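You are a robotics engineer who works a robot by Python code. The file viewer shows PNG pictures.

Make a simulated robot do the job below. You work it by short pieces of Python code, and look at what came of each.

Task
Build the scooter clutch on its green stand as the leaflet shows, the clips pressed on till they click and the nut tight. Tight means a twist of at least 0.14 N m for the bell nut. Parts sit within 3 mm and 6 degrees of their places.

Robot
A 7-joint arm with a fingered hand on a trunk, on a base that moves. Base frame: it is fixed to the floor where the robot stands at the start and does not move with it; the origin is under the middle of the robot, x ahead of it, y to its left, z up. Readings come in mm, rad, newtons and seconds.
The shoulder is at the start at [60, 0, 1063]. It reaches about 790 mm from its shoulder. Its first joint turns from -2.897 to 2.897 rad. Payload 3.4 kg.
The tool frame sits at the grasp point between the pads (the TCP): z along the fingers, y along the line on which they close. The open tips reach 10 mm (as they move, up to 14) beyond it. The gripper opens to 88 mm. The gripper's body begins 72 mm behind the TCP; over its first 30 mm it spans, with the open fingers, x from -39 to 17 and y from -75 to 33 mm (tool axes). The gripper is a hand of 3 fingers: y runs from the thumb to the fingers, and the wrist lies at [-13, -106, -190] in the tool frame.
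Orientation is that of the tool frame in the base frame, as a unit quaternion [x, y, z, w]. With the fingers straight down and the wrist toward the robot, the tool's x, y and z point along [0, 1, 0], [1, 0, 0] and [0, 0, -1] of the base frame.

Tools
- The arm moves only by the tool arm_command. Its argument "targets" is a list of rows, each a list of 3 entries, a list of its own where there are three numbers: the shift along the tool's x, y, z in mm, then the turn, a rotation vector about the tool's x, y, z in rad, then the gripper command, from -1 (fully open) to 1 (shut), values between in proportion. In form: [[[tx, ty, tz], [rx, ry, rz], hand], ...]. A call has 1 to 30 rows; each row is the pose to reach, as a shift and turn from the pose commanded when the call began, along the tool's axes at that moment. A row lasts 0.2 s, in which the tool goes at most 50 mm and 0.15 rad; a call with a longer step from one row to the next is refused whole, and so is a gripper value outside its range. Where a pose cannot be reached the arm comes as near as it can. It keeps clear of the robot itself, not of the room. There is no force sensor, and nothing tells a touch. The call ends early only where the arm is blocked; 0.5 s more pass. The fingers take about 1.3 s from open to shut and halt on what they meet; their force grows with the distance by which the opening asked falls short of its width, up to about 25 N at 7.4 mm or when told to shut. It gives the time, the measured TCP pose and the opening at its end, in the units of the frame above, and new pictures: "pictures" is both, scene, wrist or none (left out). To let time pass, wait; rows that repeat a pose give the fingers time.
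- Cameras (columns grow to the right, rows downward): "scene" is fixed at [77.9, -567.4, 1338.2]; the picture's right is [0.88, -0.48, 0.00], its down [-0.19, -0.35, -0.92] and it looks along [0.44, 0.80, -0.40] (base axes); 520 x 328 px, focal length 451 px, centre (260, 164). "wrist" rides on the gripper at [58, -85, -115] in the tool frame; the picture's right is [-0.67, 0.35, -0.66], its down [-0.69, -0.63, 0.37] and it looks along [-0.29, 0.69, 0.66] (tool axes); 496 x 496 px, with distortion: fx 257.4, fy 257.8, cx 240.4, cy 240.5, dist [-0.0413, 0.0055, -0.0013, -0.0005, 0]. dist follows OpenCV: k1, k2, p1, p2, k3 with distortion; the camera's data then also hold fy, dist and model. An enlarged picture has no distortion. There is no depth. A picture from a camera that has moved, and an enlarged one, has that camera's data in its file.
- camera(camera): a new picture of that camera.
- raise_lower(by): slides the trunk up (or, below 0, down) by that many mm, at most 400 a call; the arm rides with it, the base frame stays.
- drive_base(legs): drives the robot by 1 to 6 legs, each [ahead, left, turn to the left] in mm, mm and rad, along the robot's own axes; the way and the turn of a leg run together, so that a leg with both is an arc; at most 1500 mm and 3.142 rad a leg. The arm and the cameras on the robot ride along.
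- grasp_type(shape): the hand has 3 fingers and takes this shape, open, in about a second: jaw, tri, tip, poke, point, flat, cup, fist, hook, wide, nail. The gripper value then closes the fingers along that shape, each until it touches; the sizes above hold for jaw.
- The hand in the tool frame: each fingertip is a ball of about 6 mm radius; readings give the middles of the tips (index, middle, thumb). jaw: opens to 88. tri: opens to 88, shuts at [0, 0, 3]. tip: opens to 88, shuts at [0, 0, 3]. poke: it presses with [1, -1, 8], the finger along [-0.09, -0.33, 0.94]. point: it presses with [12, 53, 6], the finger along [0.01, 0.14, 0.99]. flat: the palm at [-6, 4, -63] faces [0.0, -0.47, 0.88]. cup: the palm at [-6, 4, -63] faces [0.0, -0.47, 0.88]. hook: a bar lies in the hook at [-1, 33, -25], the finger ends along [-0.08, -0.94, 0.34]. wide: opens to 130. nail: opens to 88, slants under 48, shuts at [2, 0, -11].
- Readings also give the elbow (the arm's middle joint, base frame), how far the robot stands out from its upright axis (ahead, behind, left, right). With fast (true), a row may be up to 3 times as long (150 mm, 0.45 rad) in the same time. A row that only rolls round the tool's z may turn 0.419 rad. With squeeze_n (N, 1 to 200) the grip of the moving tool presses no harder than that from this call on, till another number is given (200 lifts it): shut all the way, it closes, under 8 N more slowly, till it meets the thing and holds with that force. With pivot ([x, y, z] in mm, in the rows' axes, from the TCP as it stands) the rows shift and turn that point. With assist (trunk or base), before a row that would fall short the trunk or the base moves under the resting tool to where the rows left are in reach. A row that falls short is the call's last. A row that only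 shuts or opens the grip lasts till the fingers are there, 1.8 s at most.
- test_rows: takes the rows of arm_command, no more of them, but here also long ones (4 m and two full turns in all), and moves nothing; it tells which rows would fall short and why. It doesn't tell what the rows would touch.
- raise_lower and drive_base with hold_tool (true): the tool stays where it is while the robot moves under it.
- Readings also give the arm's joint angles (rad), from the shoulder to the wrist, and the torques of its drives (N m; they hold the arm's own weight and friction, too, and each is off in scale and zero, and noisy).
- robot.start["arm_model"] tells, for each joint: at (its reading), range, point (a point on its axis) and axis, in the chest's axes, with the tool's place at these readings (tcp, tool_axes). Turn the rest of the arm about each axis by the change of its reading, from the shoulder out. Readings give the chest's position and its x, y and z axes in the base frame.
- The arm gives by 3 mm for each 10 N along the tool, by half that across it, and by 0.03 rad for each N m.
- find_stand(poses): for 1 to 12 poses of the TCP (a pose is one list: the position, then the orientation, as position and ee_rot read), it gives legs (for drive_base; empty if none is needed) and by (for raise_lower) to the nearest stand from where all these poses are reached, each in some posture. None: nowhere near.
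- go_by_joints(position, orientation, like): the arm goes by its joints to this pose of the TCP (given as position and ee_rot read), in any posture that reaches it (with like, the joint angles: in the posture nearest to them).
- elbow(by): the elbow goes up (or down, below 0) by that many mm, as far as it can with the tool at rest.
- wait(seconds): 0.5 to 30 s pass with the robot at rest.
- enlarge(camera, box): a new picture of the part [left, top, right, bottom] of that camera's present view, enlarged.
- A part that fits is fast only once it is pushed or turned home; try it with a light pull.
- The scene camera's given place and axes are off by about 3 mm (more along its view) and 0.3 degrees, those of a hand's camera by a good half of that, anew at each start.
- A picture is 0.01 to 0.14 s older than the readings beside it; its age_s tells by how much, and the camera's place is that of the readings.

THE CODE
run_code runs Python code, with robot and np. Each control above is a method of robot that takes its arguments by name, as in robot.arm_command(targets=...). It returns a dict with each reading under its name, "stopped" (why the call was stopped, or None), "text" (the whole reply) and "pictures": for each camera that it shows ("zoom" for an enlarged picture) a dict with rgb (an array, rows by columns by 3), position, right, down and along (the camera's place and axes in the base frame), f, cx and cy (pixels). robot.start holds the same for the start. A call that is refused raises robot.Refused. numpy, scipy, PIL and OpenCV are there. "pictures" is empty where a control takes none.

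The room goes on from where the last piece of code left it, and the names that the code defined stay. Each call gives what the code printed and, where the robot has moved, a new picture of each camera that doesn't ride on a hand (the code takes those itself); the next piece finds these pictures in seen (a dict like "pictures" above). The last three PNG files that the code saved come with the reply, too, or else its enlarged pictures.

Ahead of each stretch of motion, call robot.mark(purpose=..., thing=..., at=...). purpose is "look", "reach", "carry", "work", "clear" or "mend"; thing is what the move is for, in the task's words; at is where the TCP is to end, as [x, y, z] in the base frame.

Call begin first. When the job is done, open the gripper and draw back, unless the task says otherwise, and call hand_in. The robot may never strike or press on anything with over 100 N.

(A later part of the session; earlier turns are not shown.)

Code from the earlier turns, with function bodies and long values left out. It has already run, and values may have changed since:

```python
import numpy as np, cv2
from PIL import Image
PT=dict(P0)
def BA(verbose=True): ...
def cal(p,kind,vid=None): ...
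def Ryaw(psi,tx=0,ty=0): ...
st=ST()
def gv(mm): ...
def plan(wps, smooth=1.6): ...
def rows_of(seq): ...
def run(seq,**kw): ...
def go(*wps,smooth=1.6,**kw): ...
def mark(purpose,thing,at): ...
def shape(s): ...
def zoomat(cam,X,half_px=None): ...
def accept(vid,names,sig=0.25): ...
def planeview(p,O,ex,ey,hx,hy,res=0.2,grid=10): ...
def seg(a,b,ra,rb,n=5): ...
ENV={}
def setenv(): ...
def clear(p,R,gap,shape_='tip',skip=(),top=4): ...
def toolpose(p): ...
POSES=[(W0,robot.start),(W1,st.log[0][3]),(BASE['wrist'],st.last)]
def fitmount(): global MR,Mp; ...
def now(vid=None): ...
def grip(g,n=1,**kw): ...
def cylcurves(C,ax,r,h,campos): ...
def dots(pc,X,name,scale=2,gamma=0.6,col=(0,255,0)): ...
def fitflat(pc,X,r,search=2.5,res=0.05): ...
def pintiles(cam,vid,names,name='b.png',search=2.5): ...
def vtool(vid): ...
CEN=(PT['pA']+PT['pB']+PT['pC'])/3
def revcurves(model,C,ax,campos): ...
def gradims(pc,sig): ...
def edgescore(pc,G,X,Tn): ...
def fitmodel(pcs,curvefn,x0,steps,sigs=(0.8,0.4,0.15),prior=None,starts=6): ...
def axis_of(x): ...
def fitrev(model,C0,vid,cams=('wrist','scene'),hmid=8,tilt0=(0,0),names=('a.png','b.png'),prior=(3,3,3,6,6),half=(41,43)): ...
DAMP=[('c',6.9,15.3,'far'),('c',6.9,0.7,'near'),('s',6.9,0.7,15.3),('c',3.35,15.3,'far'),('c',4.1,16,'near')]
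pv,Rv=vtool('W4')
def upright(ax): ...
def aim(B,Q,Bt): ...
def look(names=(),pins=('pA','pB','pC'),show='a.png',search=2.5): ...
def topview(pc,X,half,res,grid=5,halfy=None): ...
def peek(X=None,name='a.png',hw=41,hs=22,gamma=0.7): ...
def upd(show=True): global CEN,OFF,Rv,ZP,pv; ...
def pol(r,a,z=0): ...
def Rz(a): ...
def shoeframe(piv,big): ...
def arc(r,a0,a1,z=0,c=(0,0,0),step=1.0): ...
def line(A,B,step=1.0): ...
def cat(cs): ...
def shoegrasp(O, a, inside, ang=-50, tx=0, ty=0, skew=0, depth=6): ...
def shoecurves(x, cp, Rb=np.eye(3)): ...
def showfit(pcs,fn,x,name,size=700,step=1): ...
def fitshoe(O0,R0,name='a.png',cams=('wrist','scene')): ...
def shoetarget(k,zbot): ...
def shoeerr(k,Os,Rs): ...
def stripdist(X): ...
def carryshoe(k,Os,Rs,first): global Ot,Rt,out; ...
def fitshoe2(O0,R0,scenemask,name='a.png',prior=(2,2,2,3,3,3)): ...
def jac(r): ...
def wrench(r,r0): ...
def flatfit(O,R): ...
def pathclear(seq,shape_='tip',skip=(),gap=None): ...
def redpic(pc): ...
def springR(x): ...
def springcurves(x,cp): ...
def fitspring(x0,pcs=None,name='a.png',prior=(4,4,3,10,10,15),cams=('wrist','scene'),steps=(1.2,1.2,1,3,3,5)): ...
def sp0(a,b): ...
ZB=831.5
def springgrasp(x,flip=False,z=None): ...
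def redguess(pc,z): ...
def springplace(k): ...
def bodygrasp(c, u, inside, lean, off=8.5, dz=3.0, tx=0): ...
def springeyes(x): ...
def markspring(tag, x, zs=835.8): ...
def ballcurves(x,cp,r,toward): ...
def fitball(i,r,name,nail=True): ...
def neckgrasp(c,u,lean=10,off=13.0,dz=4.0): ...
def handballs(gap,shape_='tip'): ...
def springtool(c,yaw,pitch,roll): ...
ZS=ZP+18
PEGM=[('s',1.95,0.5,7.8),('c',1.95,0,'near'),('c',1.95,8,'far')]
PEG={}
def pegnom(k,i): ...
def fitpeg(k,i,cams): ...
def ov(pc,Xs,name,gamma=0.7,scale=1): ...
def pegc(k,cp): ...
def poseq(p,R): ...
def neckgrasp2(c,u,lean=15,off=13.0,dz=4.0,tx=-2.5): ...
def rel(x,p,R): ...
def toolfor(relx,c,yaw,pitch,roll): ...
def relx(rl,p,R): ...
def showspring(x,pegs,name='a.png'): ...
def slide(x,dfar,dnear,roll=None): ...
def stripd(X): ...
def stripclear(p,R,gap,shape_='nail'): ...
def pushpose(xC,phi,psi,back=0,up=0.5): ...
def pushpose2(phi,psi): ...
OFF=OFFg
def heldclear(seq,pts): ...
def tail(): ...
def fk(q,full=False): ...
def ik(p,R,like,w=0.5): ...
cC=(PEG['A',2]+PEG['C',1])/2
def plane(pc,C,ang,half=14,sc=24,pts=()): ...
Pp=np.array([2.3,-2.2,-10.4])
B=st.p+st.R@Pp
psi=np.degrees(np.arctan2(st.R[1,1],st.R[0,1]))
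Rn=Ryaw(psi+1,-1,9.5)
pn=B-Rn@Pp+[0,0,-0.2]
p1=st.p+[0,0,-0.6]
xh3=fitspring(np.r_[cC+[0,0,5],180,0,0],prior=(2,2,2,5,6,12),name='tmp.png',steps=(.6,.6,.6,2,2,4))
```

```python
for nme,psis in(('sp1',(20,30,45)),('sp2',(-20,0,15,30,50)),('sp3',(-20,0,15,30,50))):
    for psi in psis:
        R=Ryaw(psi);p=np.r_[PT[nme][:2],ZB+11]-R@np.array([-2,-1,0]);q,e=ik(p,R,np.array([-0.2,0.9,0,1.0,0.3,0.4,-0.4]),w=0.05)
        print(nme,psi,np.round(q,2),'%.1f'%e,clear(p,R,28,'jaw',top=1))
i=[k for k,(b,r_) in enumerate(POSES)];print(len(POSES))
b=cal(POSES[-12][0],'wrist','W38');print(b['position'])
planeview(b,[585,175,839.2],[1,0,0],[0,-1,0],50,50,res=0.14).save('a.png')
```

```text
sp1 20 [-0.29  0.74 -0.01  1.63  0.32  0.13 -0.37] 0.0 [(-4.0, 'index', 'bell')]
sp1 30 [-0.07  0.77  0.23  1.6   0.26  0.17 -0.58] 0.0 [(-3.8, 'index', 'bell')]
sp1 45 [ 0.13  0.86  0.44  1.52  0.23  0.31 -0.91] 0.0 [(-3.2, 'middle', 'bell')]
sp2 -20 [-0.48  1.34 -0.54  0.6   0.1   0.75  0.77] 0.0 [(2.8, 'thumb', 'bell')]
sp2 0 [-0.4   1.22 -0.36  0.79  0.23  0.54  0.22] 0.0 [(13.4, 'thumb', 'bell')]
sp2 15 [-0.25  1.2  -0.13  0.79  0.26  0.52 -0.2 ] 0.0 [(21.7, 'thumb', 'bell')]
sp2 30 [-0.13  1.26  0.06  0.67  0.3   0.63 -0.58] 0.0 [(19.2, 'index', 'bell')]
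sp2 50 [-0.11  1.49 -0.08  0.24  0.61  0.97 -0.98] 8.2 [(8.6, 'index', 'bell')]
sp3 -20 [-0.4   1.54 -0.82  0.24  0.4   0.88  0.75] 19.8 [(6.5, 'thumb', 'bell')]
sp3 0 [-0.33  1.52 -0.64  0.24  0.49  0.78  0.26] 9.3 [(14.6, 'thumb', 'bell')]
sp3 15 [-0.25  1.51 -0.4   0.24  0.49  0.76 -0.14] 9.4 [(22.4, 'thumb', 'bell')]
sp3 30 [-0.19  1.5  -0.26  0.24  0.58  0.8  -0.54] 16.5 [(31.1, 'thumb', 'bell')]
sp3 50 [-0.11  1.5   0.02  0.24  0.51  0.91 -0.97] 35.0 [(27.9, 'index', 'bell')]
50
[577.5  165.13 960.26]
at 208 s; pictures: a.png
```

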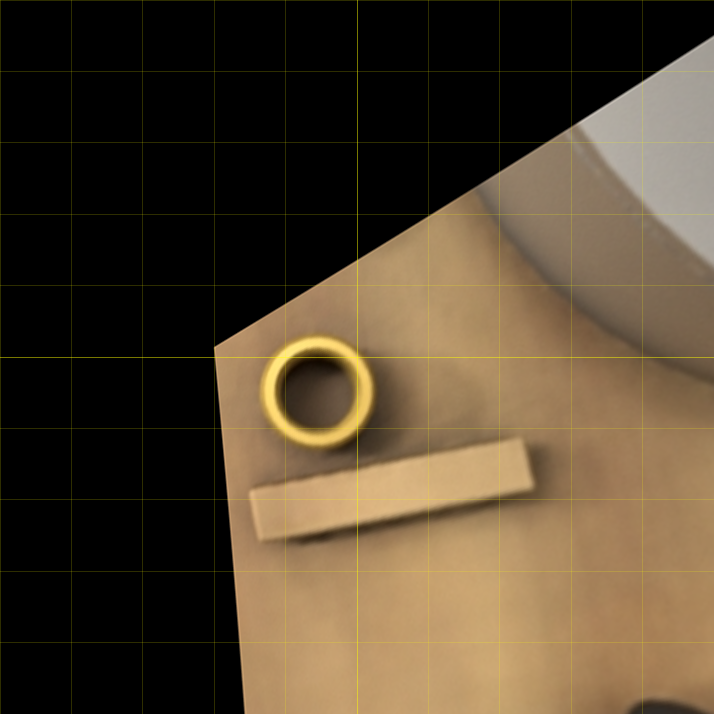

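```python
ENV['bell']=(PT['bellhub'][:2].copy(),66,873.5);ENV['hub']=(PT['bellhub'][:2].copy(),14.5,888.5)
ENV['nut']=(PT['nut'][:2].copy(),11,841)
VC=np.array([-2,-1,0.])
def jawat(xy,z,psi,tx=-2.5,ty=0):
    R=Ryaw(psi,tx,ty);return np.r_[xy[:2],z+3]-R@np.array([-2,-1,3.])-[0,0,6],R
p,R=jawat(PT['sp1'],ZB+11,24);print(p,clear(p-1.5*R[:,1],R,22,'jaw',top=3))
seq=plan([dict(p=st.p+[0.8,0,8],v=6),dict(p=st.p+[9,-1,24],R=Ryaw(84,0,9),v=16),dict(p=[530,362,932],R=Ryaw(62,-1,6),v=35),dict(p=[566,225,925],R=Ryaw(28,-2.5,0),g=gv(45),v=48)])
print(len(seq),pathclear(seq[1:],'nail'),clear(seq[-1][0],seq[-1][1],88,'jaw',top=2));print(robot.test_rows(targets=rows_of(seq))['text'])
print(DAMP,PEGM)
```

```text
[579.32 172.14 842.54] [(1.0, 'index', 'bell'), (7.1, 'middle', 'bell'), (11.6, 'index', 'nut')]
12 [(-0.6, 'thumb', 'shaft', 0), (3.0, 'thumb', 'shaft', 1), (9.0, 'thumb', 'shaft', 2)] [(41.7, 'middle', 'hub'), (45.4, 'index', 'bell')]
every row is in reach
fingertips at the last pose, as now bent (base frame): [[576.0, 232.0, 935.0], [565.0, 215.0, 964.0], [553.0, 219.0, 936.0]]
[('c', 6.9, 15.3, 'far'), ('c', 6.9, 0.7, 'near'), ('s', 6.9, 0.7, 15.3), ('c', 3.35, 15.3, 'far'), ('c', 4.1, 16, 'near')] [('s', 1.95, 0.5, 7.8), ('c', 1.95, 0, 'near'), ('c', 1.95, 8, 'far')]
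at 208 s; pictures: scene
```

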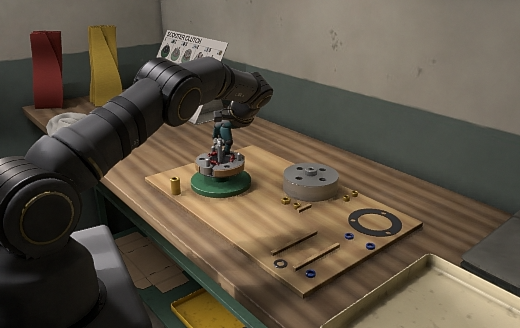

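```python
mark('clear','red spring',seq[-1][0])
r=run(seq)
look([],show=None);accept(st.vid,['pA','pB','pC'],0.3);BA(False);upd()
ps=cal(zoomat('wrist',np.r_[CEN[:2],903],60),'wrist',st.vid);dots(ps,[],'a.png',scale=2,gamma=0.75)
ps=cal(zoomat('scene',np.r_[CEN[:2],905],32),'scene');dots(ps,[],'b.png',scale=2,gamma=0.75)
```

```text
t 211.3 pos [565.5, 222.7, 925.3] err [-0.5 -2.3  0.3] rot err mrad [-1.32 -3.37  1.55] gap 44.7 stopped None
  tips [[-0.2, 28.6, -10.1], [-6.9, -2.9, -40.1], [0.1, -29.2, -11.0]] q [-0.438, 0.569, -0.093, 1.63, 0.447, 0.281, -0.503] tq [-0.46, -11.48, -0.38, -4.82, 0.03, -0.33, 0.07]
W50 {'pB': [0.5, 0.6]}
OFF [ 0.74 -2.21 -0.04] rot [-2.45 -2.51  1.1 ] CEN [477.95 359.45 917.99]
at 211 s; pictures: scene, a.png, b.png
```

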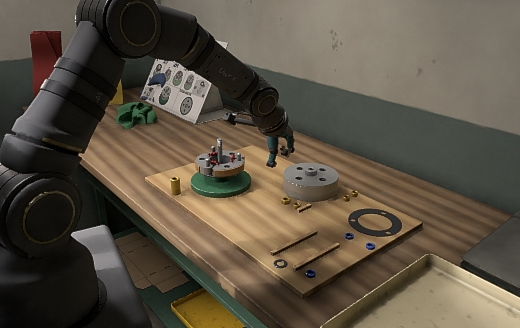

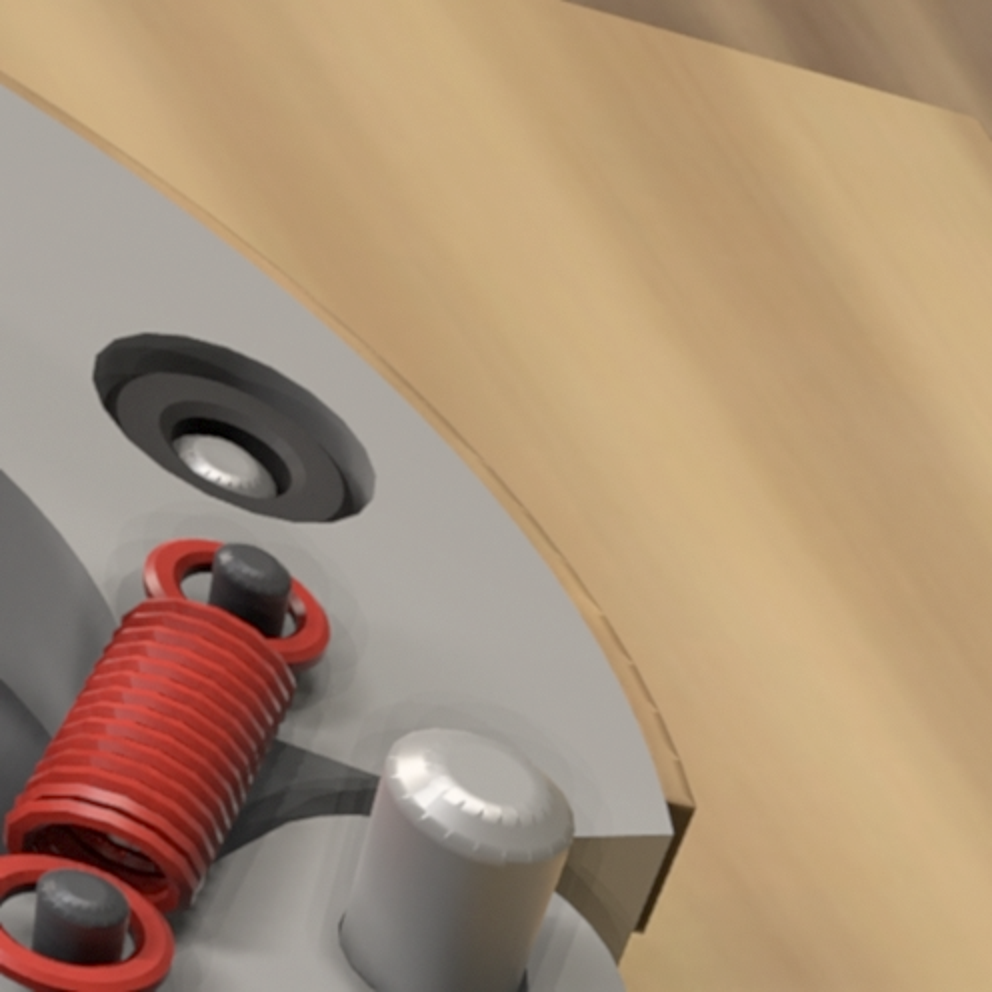

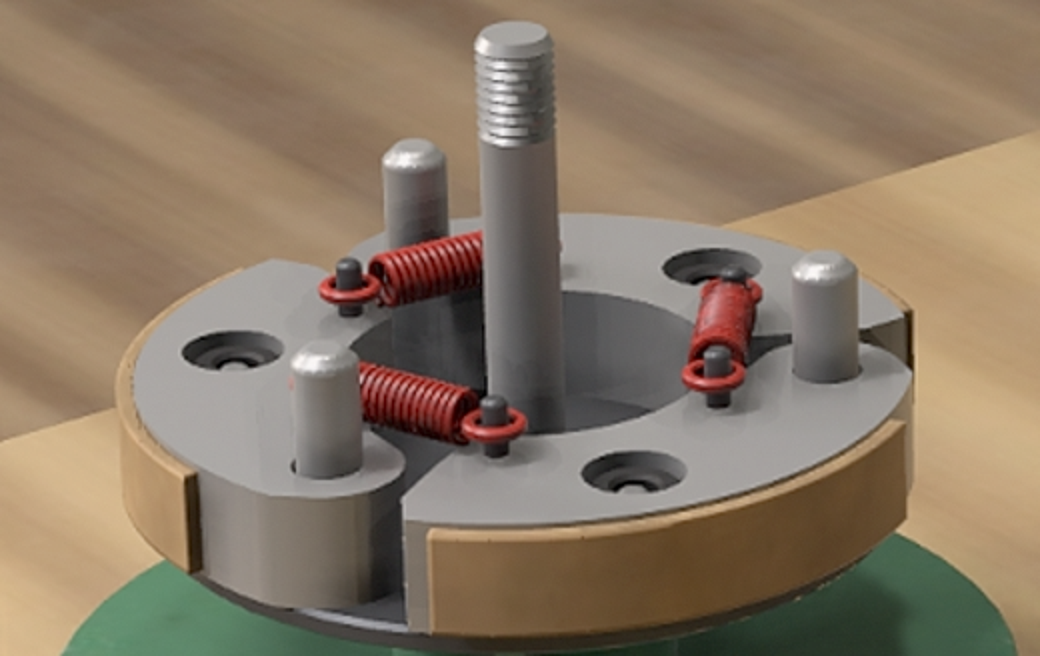

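```python
pg,Rg=jawat(PT['sp1'],ZB+11,24);pg=pg-1.2*Rg[:,1]
OFF=np.array([0.4,-1.6,-0.5]);ph=pg+[0,0,14]-OFF
mark('reach','brass spacer',pg)
shape('jaw')
seq=plan([dict(p=ph+[-8,6,42],R=Rg,g=gv(22),v=25,n=3.0),dict(p=ph+[-3,0,14],v=16),dict(p=ph,v=10)])
print(len(seq),pathclear(seq,'jaw'))
r=run(seq)
look(['sp1','nut','bellh3','bellh4','bellh1','sp2'],pins=(),show='a.png')
peek(PT['sp1'],'b.png',hw=90,hs=35)
```

```text
t 212.2 pos [565.4, 222.9, 925.2] err [-0.6 -2.1  0.2] rot err mrad [-1.38 -3.38  4.29] gap 84.1 stopped None
  tips [[5.6, 47.9, 3.0], [-8.9, 44.7, 4.3], [1.5, -49.8, 0.6]] q [-0.438, 0.569, -0.093, 1.63, 0.447, 0.281, -0.503] tq [0.07, -11.36, 0.01, -4.87, 0.1, -0.37, 0.06]
10 [(3.3, 'index', 'bell', 9), (4.6, 'index', 'bell', 8), (8.2, 'index', 'bell', 7)]
t 214.8 pos [578.1, 171.7, 857.1] err [ 0.27 -1.55  0.11] rot err mrad [-1.24  2.88  1.43] gap 22.3 stopped None
  tips [[5.6, 16.4, 2.7], [-8.7, 17.2, 3.6], [-0.2, -17.8, 3.6]] q [-0.183, 0.7, 0.099, 1.67, 0.496, 0.108, -0.656] tq [0.6, -11.3, 0.97, -4.65, 0.04, -0.41, 0.04]
W51 {'sp1': [0.4, 0.3], 'nut': [0.4, 0.2], 'bellh3': [0.2, 0.1], 'bellh4': [-0.1, 0.4], 'bellh1': [0.0, -0.1], 'sp2': [-0.8, 2.0]}
at 215 s; pictures: scene, a.png, b.png
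```

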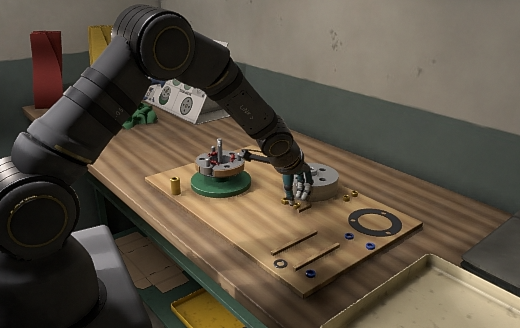

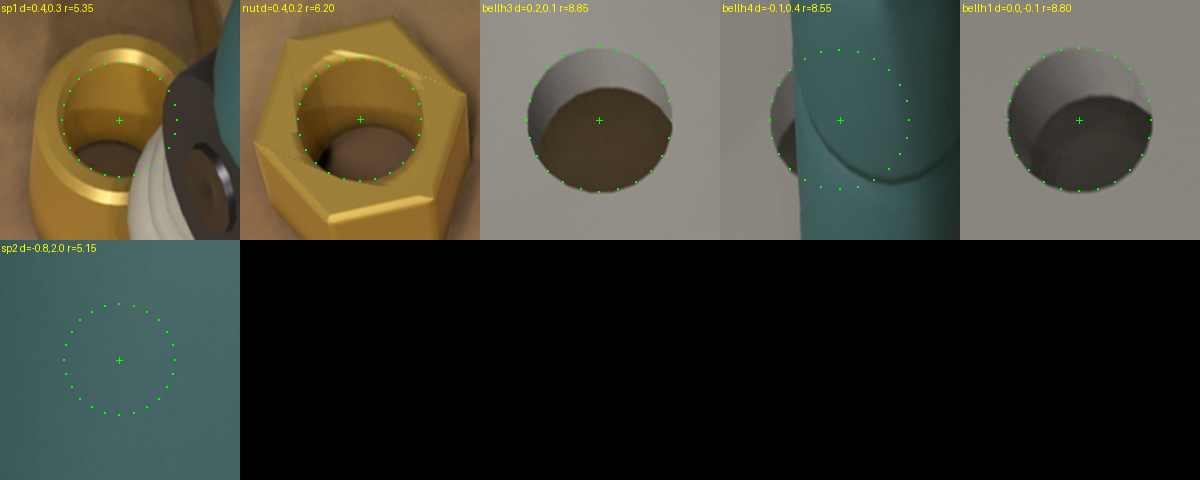

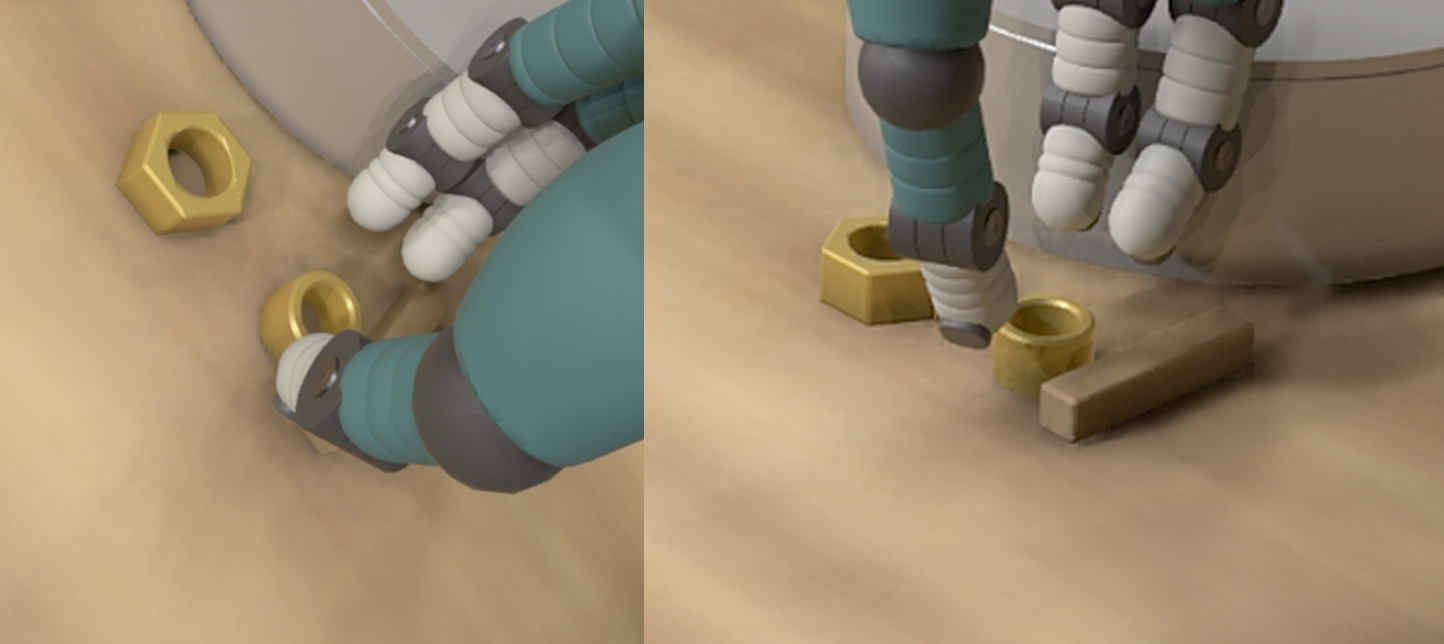

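```python
accept(st.vid,['sp1','nut','bellh3','bellh1'],0.25);BA(False);upd()
pg,Rg=jawat(PT['sp1'],ZB+11.0,23,tx=-1.2);pg=pg-1.8*Rg[:,1];print(clear(pg,Rg,22,'jaw',top=2))
mark('reach','brass spacer',pg)
r=go(dict(p=pg-OFF+[0,0,5],R=Rg,v=8),dict(p=pg-OFF,v=4),smooth=1.0)
r=grip(1,squeeze_n=8)
peek(PT['sp1']-[0,0,3],'b.png',hw=60,hs=20)
```

```text
OFF [ 1.24 -1.71 -0.75] rot [-0.02  3.67  1.24] CEN [477.95 359.46 917.98]
[(0.6, 'index', 'bell'), (7.1, 'middle', 'bell')]
t 215.8 pos [575.9, 171.0, 843.0] err [-0.66 -2.19 -0.23] rot err mrad [ 1.87 -1.76  0.03] gap 21.9 stopped None
  tips [[5.6, 16.4, 2.7], [-8.7, 17.2, 3.6], [-0.2, -17.8, 3.6]] q [-0.213, 0.728, 0.07, 1.663, 0.499, 0.099, -0.635] tq [-0.33, -11.29, 1.57, -4.83, 0.06, -0.44, 0.02]
t 217.0 pos [577.3, 171.3, 844.6] err [ 0.74 -1.89  1.37] rot err mrad [ 0.17 -0.66  2.79] gap 8.3 stopped None
  tips [[4.9, 10.5, 3.8], [-9.7, 11.0, 3.4], [-0.4, -9.9, 1.6]] q [-0.218, 0.73, 0.063, 1.66, 0.499, 0.106, -0.632] tq [0.05, -11.73, 0.57, -4.44, 0.04, -0.36, 0.06]
at 217 s; pictures: scene, b.png
```

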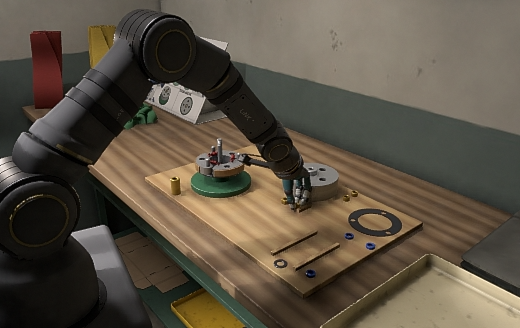

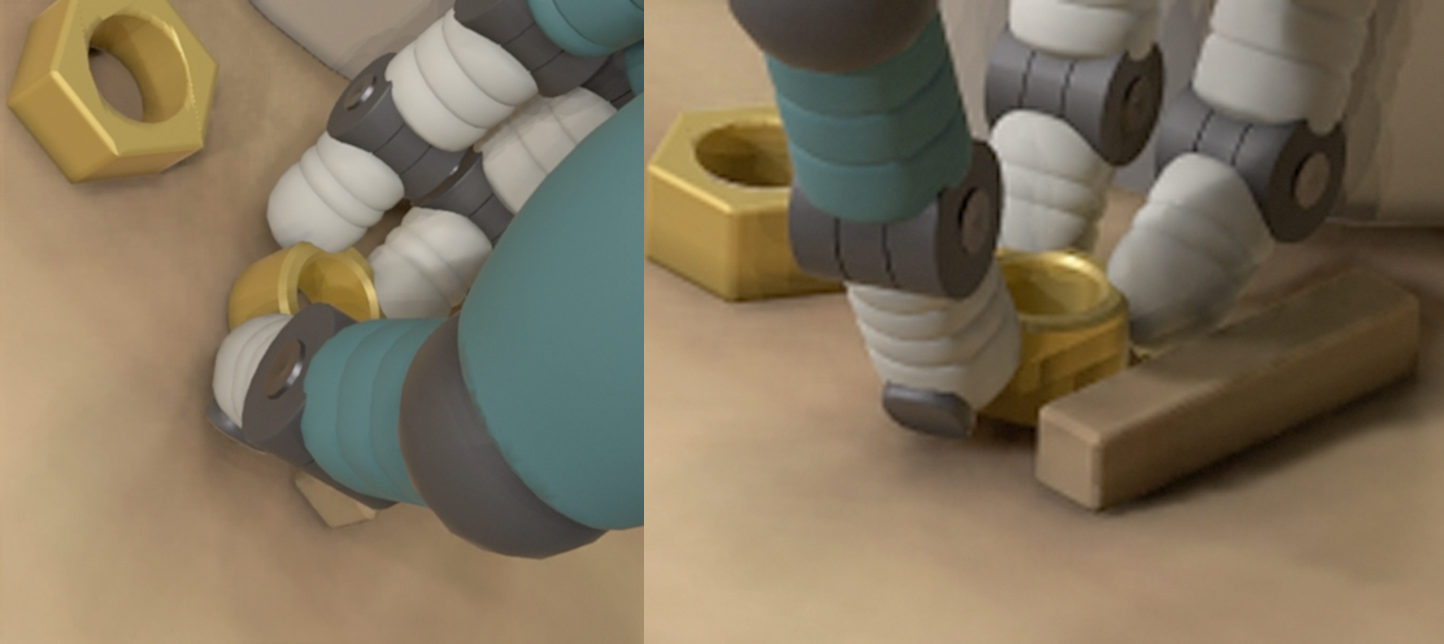

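```python
look(['nut','bellh3','bellh1'],pins=(),show=None);accept(st.vid,['nut','bellh3','bellh1'],0.25);BA(False);upd()
SPM=[('c',7.9,9.3,'far'),('c',7.9,0.6,'near'),('s',7.9,0.6,9.3),('c',5.35,9.4,'far'),('c',6.0,10,'near')]
xs1=fitrev(SPM,np.r_[PT['sp1'][:2],ZB],st.vid,hmid=5,half=(41,20))
print(pv,[pv+Rv@np.array(t)-xs1[:3] for t in st.last['fingertips']])
for p,R,g,r in st.log[:8]: print(r['clock'],r['position'],r['finger_gap'],r['fingertips'])
```

```text
W52 {'nut': [0.2, 0.5], 'bellh3': [0.6, 0.9], 'bellh1': [0.7, 0.9]}
OFF [ 0.52 -1.85  0.11] rot [-1.14  0.49  2.7 ] CEN [477.95 359.46 917.95]
fit bottom [578.89 170.59 831.62] tilt deg (top toward +x,+y) [2.29 0.07] score 0.166
[577.08 171.34 843.34] [array([5.98, 9.41, 8.13]), array([12.17, -3.82,  8.55]), array([-10.73,  -3.5 ,   9.93])]
3.9 [470.8, 169.9, 1019.3] 30.3 [[0.7, 19.0, 3.2], [-7.8, -2.7, -39.9], [0.8, -21.8, 2.4]]
6.3 [553.0, 274.1, 876.0] 34.3 [[-0.1, 22.9, 2.7], [-7.2, -3.5, -38.9], [-0.1, -24.0, 1.7]]
7.6 [553.4, 275.4, 848.1] 34.3 [[-0.1, 22.9, 2.7], [-7.2, -3.5, -38.9], [-0.1, -24.0, 1.7]]
9.6 [553.2, 275.4, 847.9] 9.6 [[5.8, 7.0, 3.3], [-6.5, -2.6, -45.4], [-0.1, -11.1, 1.2]]
11.9 [477.3, 312.6, 916.9] 7.9 [[2.7, 6.7, 3.8], [-7.1, -1.8, -48.7], [3.1, -13.2, 1.8]]
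13.9 [477.1, 310.6, 899.0] 8.3 [[0.8, 6.1, 3.6], [-7.1, -1.8, -48.7], [8.5, -12.5, 2.3]]
15.5 [477.5, 311.0, 899.0] 27.3 [[-0.3, 16.6, 2.3], [-7.1, -4.3, -41.7], [0.3, -18.8, 2.6]]
18.8 [380.1, 318.1, 909.5] 39.5 [[0.0, 25.4, 2.9], [-6.9, -3.3, -39.7], [-0.3, -26.0, 2.1]]
at 217 s; pictures: a.png
```

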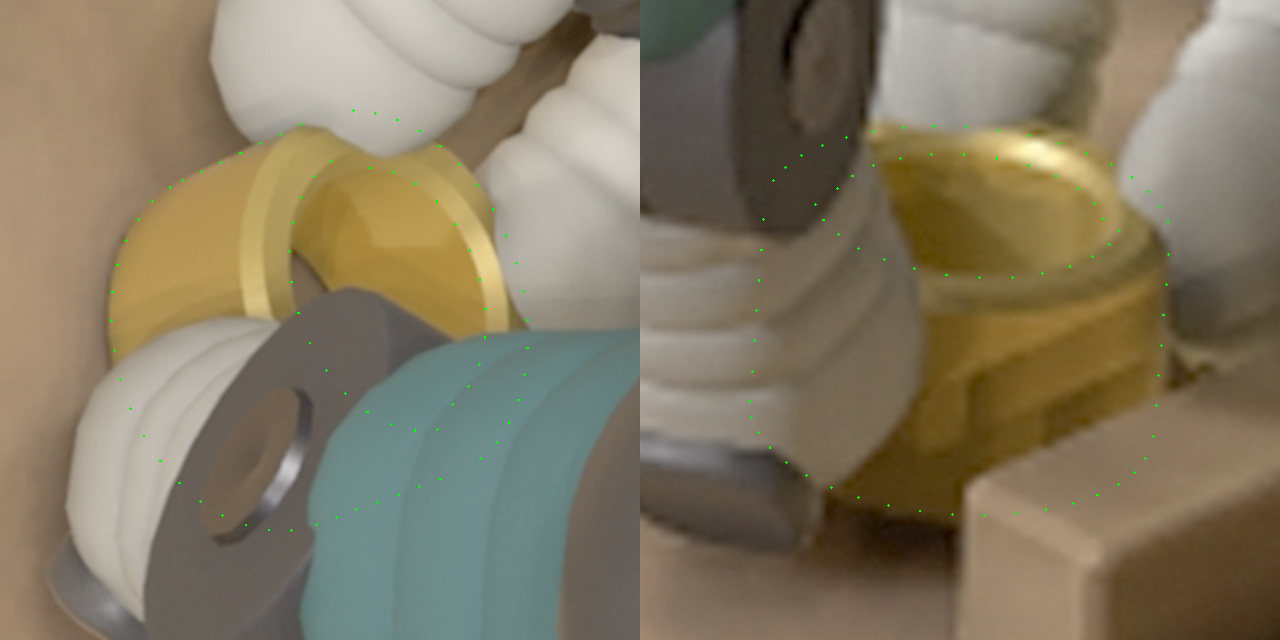

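```python
mark('carry','brass spacer',st.p+[-3,-1,18])
r=run([(st.p+[-0.5,0,7],st.R,1),(st.p+[-3,-1,18],st.R,1)],squeeze_n=8)
look(['nut','bellh3','bellh1'],pins=(),show=None);accept(st.vid,['nut','bellh3','bellh1'],0.25);BA(False);upd()
xs1=fitrev(SPM,xs1[:3]+[-3,-1,17],st.vid,hmid=5,half=(41,20))
print(pv,[pv+Rv@np.array(t)-xs1[:3] for t in st.last['fingertips']])
```

```text
t 218.0 pos [573.3, 171.4, 863.0] err [-0.26 -0.79  1.77] rot err mrad [ 0.17 -0.66  2.79] gap 8.2 stopped None
  tips [[4.9, 10.5, 3.8], [-9.3, 10.0, 3.2], [0.2, -10.0, 2.4]] q [-0.244, 0.674, 0.033, 1.684, 0.496, 0.138, -0.613] tq [-0.22, -12.07, 0.11, -4.32, 0.05, -0.26, 0.09]
W53 {'nut': [-0.5, -0.3], 'bellh3': [-0.5, -0.1], 'bellh1': [-0.6, -0.1]}
OFF [-0.01 -1.4  -0.26] rot [-1.67 -1.94  4.  ] CEN [477.95 359.46 917.95]
fit bottom [575.09 169.91 849.31] tilt deg (top toward +x,+y) [ 1.72 -0.29] score 0.213
[573.54 170.79 860.97] [array([6.25, 9.56, 8.09]), array([11.38, -3.69,  8.71]), array([-10.76,  -2.86,   9.04])]
at 218 s; pictures: scene, a.png
```

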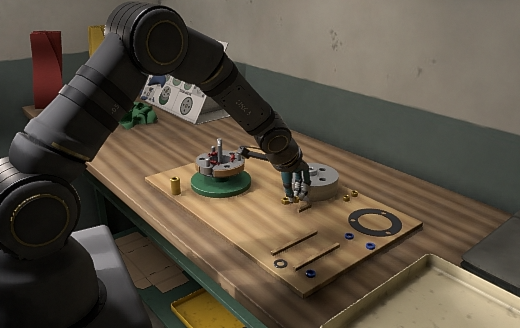

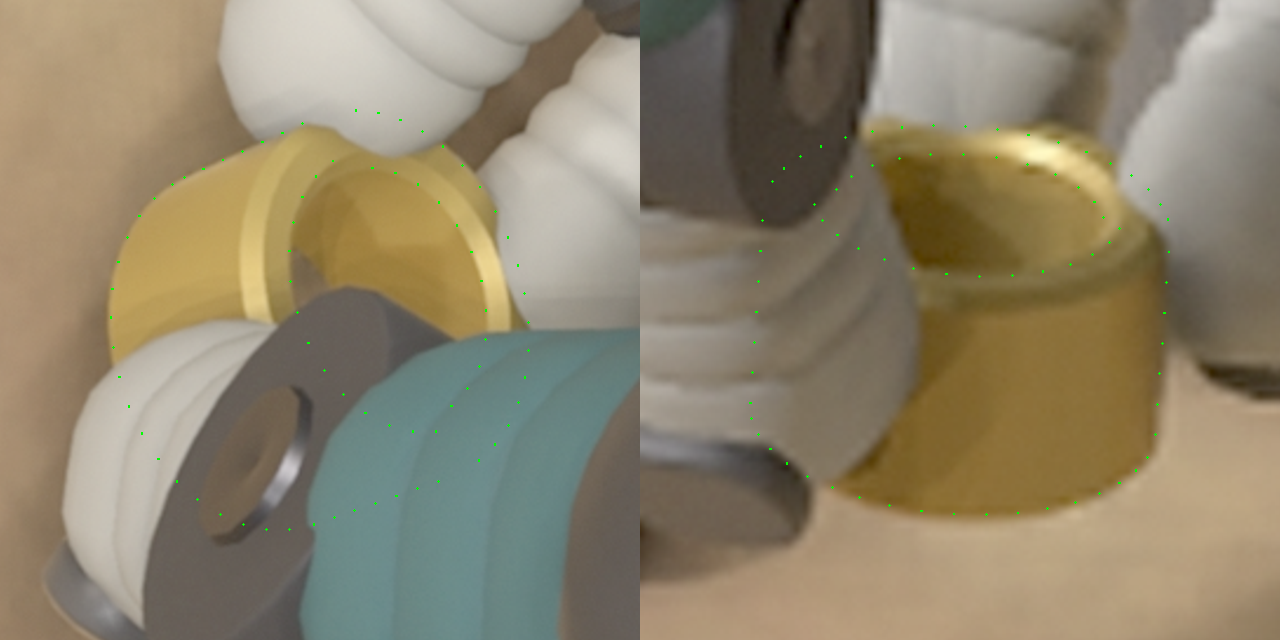

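```python
def held(x): return Rv.T@(x[:3]-pv), Rv.T@(axis_of(x)/np.linalg.norm(axis_of(x)))
def posefor(h,B,psi,R0=None):
    R0=Ryaw(psi) if R0 is None else R0;R=upright(R0@h[1])@R0;return np.array(B)-R@h[0],R
hS=held(xs1);print(hS)
pH,RH=posefor(hS,PT['pB']+[0,0,4.5],42);OFF=np.array([0.4,-1.6,-0.6]);pHc=pH-OFF
seq=plan([dict(p=st.p+[-8,8,35],v=25),dict(p=pHc+[14,-50,12],R=RH,v=45),dict(p=pHc+[1,-3,5],v=25),dict(p=pHc,v=8)])
print(len(seq),pathclear(seq,'jaw',gap=8),heldclear(seq,[(hS[0]-[0,0,5],8)]))
mark('carry','brass spacer',pH)
r=run(seq,squeeze_n=8)
look([],show='b.png')
```

```text
(array([-1.4 ,  0.81, 11.69]), array([-0.02,  0.05, -1.  ]))
9 [(8.5, 'thumb', 'pB', 8), (10.6, 'thumb', 'pB', 7), (14.4, 'index', 'pB', 6)] (1.5, 'pB', 8)
t 220.1 pos [514.3, 335.9, 933.9] err [ 0.12 -0.43 -0.72] rot err mrad [-2.53  3.8   0.88] gap 8.0 stopped None
  tips [[4.9, 10.5, 3.8], [-9.3, 10.0, 3.2], [0.2, -10.0, 2.4]] q [-0.66, 0.59, -0.093, 1.557, 0.384, 0.33, -0.461] tq [0.4, -11.31, 0.22, -4.77, 0.18, -0.48, 0.03]
W54 {'pA': [-0.2, 0.5], 'pB': [-2.1, -1.2], 'pC': [0.4, 1.5]}
at 220 s; pictures: scene, b.png
```

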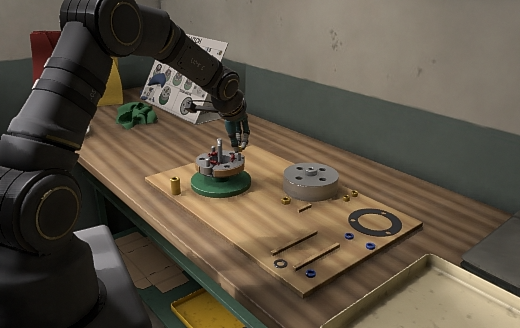

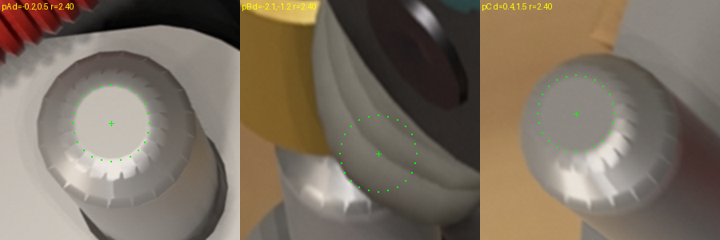

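```python
accept(st.vid,['pA','pC'],0.2);BA(False);upd()
PINM=[('s',5,-12,-2.6),('c',5,-2.6,'near')]
def checkheld(model,h,target,hmid=5,tm=PINM,half=(41,20),name='a.png',prior=(1.5,1.5,1.5,3,3)):
    B0=pv+Rv@h[0];ax=Rv@h[1];t0=np.degrees(np.arctan(ax[:2]/ax[2]))
    x=fitrev(model,B0,st.vid,hmid=hmid,tilt0=t0,half=half,prior=prior,names=('tmp.png',))
    ims=[]
    for c,hf,sc in(('wrist',half[0],1.32),('scene',half[1],2)):
        pc=cal(zoomat(c,x[:3]+[0,0,hmid/2],hf),c,st.vid if c=='wrist' else None);cp=np.array(pc['position'])
        ims.append(ov(pc,[(revcurves(model,x[:3],axis_of(x),cp)[0][::2],(0,255,0)),(revcurves(tm,np.array(target),[0,0,1],cp)[0][::2],(255,0,255))],None,scale=sc))
    im=Image.new('RGB',(ims[0].width+800,656));im.paste(ims[0],(0,0));im.paste(ims[1].crop((120,0,920,656)),(ims[0].width,0));im.save(name)
    print('predicted err',B0-target,'fit err',x[:3]-target);return x
x=checkheld(SPM,hS,PT['pB'])
xc=fitspring(np.r_[cC+[0,0,4.7],181,0,0],prior=(2,2,2,5,6,12),name='b.png',steps=(.6,.6,.6,2,2,4));print([e-PEG[k] for e,k in zip(springeyes(xc),[('A',2),('C',1)])])
```

```text
OFF [ 0.46 -0.8   0.38] rot [-2.8   4.01  0.47] CEN [477.94 359.49 917.92]
fit bottom [517.42 335.09 922.73] tilt deg (top toward +x,+y) [-0.15 -0.29] score 0.192
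predicted err [0.01 0.75 5.51] fit err [0.75 0.63 4.85]
spring [476.9  389.17 904.38 183.62   0.43   3.59] score 0.320
[array([-0.52, -1.18,  5.01]), array([-0.98,  0.62,  5.24])]
at 220 s; pictures: tmp.png, a.png, b.png
```

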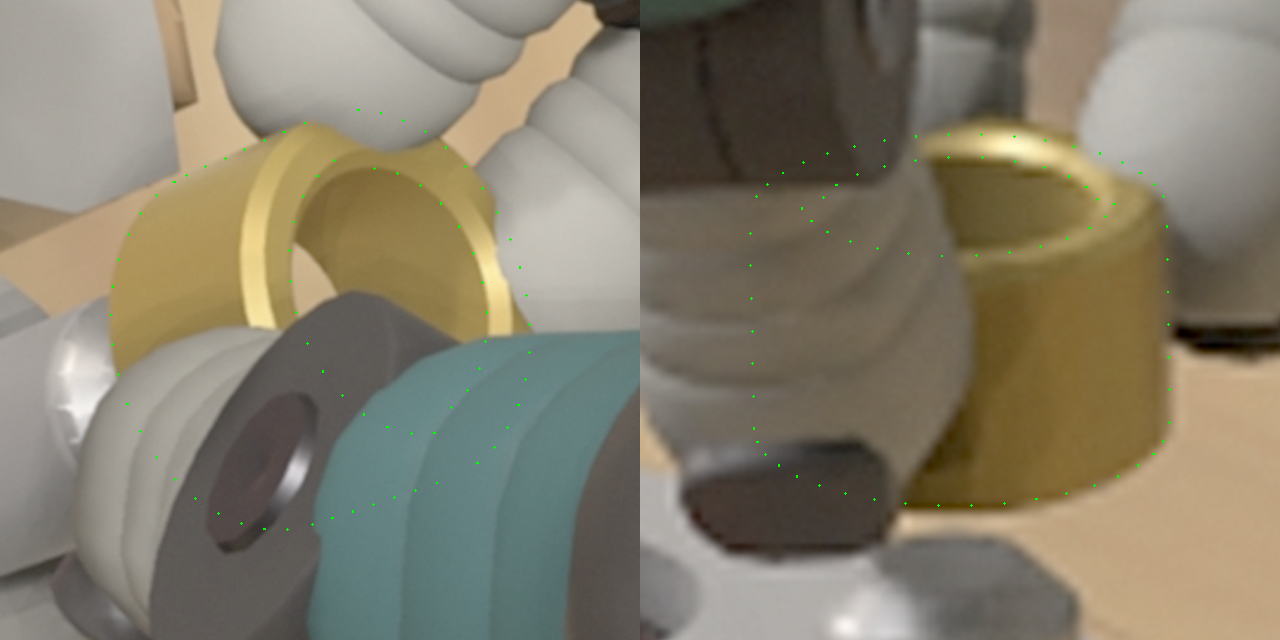

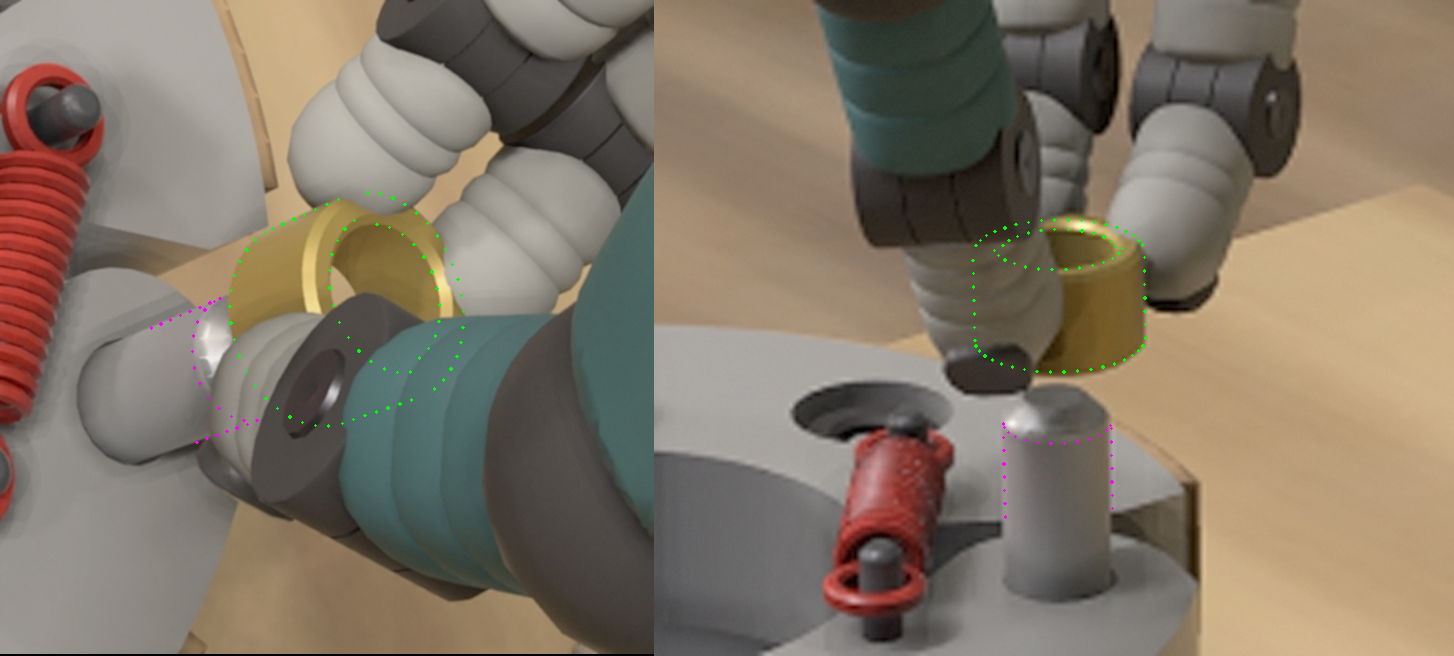

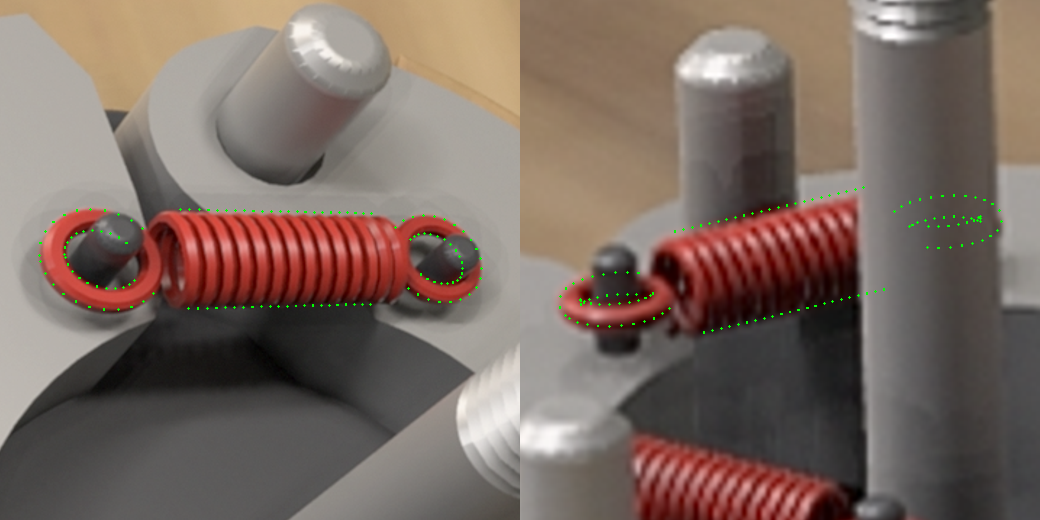

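```python
d=np.array([-0.45,-0.65,0]);p1=st.p+d+[0,0,-3];p2=st.p+d+[0,0,-(922.9-ZS-1.0)]
mark('carry','brass spacer',p2+OFF)
r=go(dict(p=p1,v=3),dict(p=p1+[0,0,-6],v=4),dict(p=p2,v=6),smooth=1.0,squeeze_n=8)
peek(PT['pB']-[0,0,12],'a.png',hw=50,hs=20)
```

```text
t 221.7 pos [515.3, 334.1, 912.3] err [ 1.57 -1.58  0.32] rot err mrad [-0.67  3.02 -0.91] gap 8.0 stopped None
  tips [[4.9, 10.5, 3.8], [-9.3, 10.0, 3.2], [0.2, -10.0, 2.4]] q [-0.627, 0.627, -0.052, 1.578, 0.4, 0.269, -0.492] tq [0.96, -11.07, -0.1, -4.59, 0.07, -0.41, 0.0]
at 222 s; pictures: scene, a.png
```

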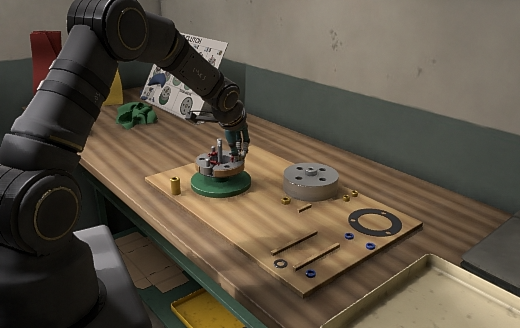

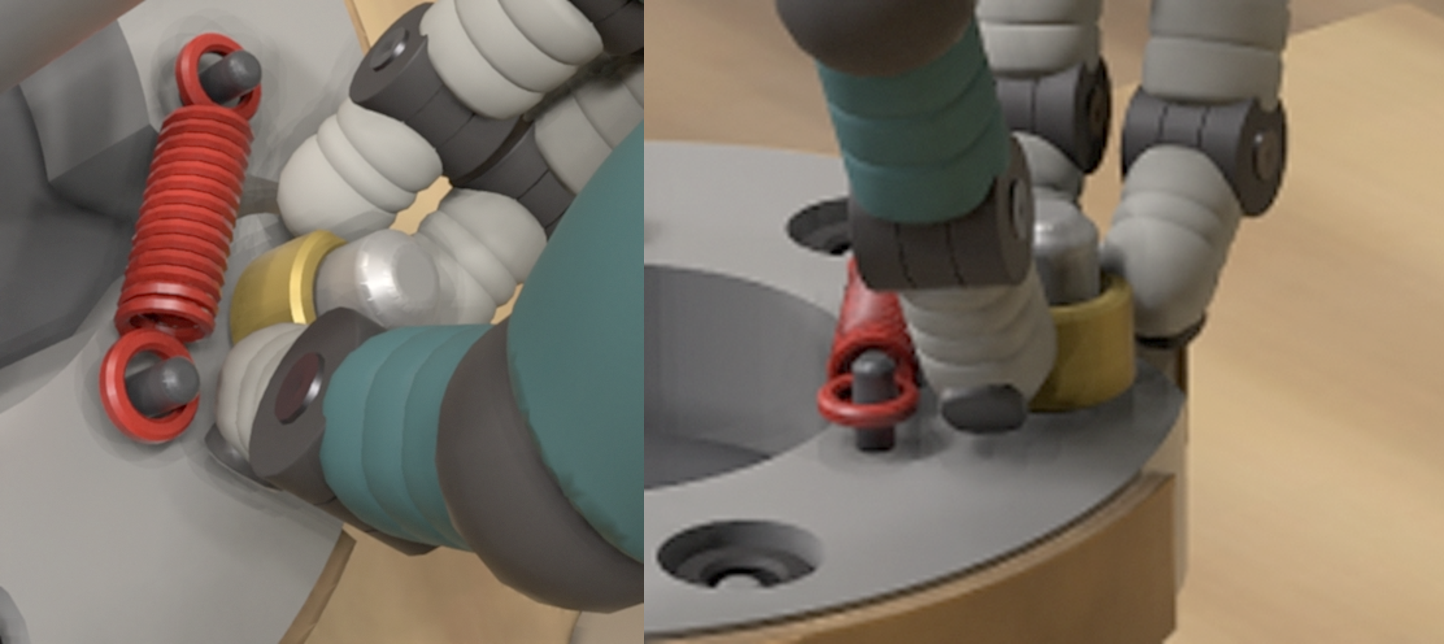

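```python
ENV['sp3']=(PT['sp3'][:2].copy(),8,841.4);ENV['spB']=(PT['pB'][:2].copy(),8,ZS+10)
mark('clear','brass spacer',st.p+[0,0,24])
o=pol(0.8,-33,0)
r=run([(st.p+o*.5,st.R,gv(13)),(st.p+o,st.R,gv(19)),(st.p+o,st.R,gv(19))],squeeze_n=8)
pg,Rg=jawat(PT['sp2'],ZB+10.8,15,tx=-2.5);OFF=np.array([0.5,-1.6,-0.3]);ph=pg+[0,0,14]-OFF
seq=plan([dict(p=st.p+[0,0,10],v=9),dict(p=st.p+[4,-3,28],v=18),dict(p=[600,235,935],R=Ryaw(28,-2),g=gv(23),v=45),dict(p=ph+[-12,6,55],R=Rg,v=45),dict(p=ph+[0,0,15],v=30),dict(p=ph,v=12)])
print(len(seq),pathclear(seq[2:],'jaw'),clear(pg,Rg,23,'jaw',top=2));print(robot.test_rows(targets=rows_of(seq))['text'])
peek(PT['pB']-[0,0,12],'a.png',hw=50,hs=20)
```

```text
t 223.2 pos [515.3, 334.0, 912.4] err [ 0.9  -1.25  0.42] rot err mrad [-0.67  3.02 -0.91] gap 17.1 stopped None
  tips [[3.9, 15.2, 3.2], [-10.2, 14.9, 3.9], [0.6, -16.1, 2.8]] q [-0.627, 0.627, -0.051, 1.578, 0.4, 0.269, -0.494] tq [0.1, -11.66, 0.08, -4.91, 0.09, -0.38, 0.07]
12 [(9.5, 'index', 'sp3', 9), (12.9, 'index', 'sp3', 8), (14.3, 'index', 'pB', 0)] [(1.5, 'index', 'sp3'), (1.6, 'middle', 'sp3')]
every row is in reach
fingertips at the last pose, as now bent (base frame): [[714.0, 158.0, 854.0], [718.0, 143.0, 853.0], [685.0, 144.0, 852.0]]
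at 223 s; pictures: scene, a.png
```

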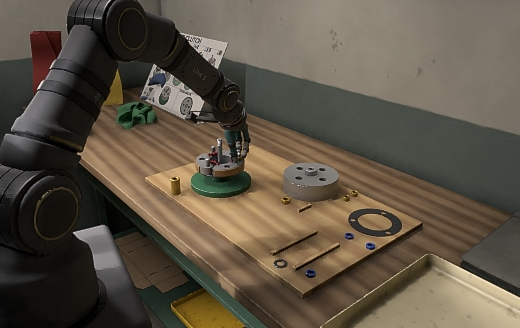

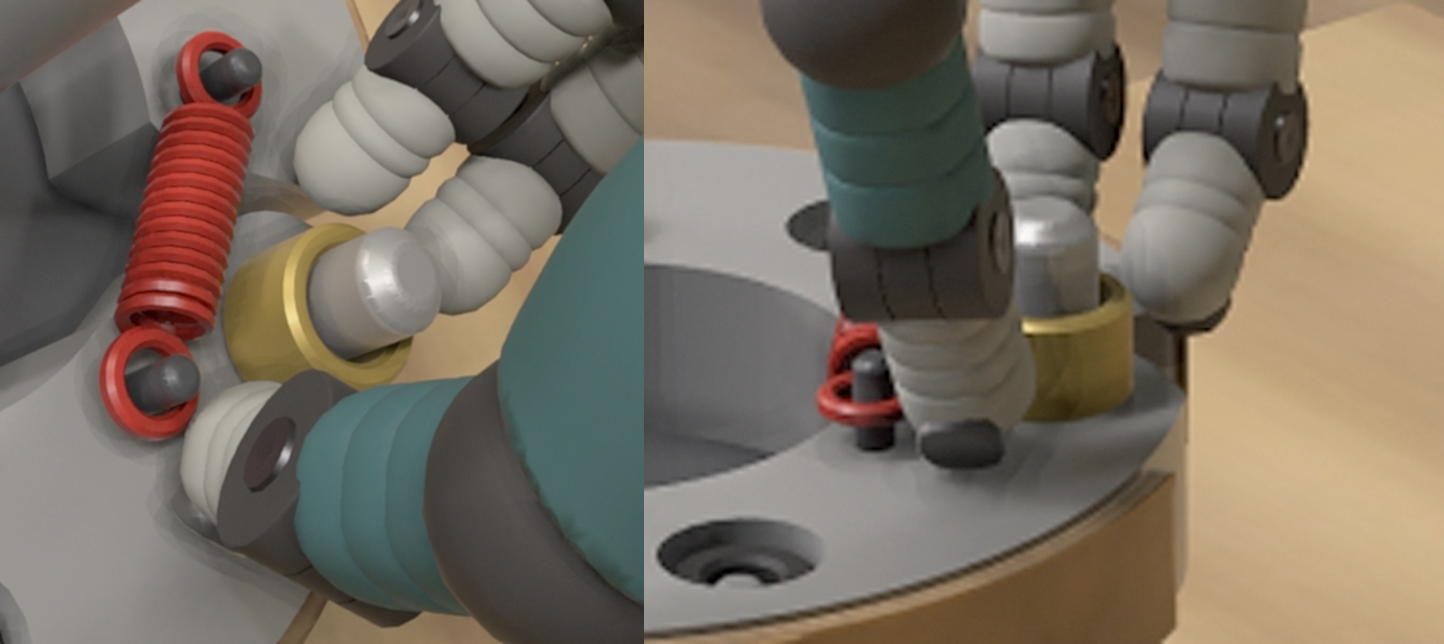

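```python
mark('reach','brass spacer',pg)
r=run(seq)
look(['sp2','sp3','bellh2','bellh4','bellh1','bellh3'],pins=(),show='a.png')
peek(PT['sp2'],'b.png',hw=90,hs=35)
```

```text
t 226.0 pos [701.3, 148.1, 857.0] err [ 0.69 -1.78  0.36] rot err mrad [1.06 2.38 0.81] gap 21.1 stopped None
  tips [[5.1, 17.4, 3.1], [-8.7, 17.9, 4.4], [-0.3, -17.6, 3.1]] q [-0.297, 1.129, -0.215, 0.897, 0.435, 0.459, -0.312] tq [-0.1, -14.45, -0.55, -4.8, 0.11, -0.49, 0.07]
W55 {'sp2': [-0.7, 0.3], 'sp3': [1.9, 2.2], 'bellh2': [-0.5, 0.0], 'bellh4': [-0.2, 0.4]}
at 226 s; pictures: scene, a.png, b.png
```

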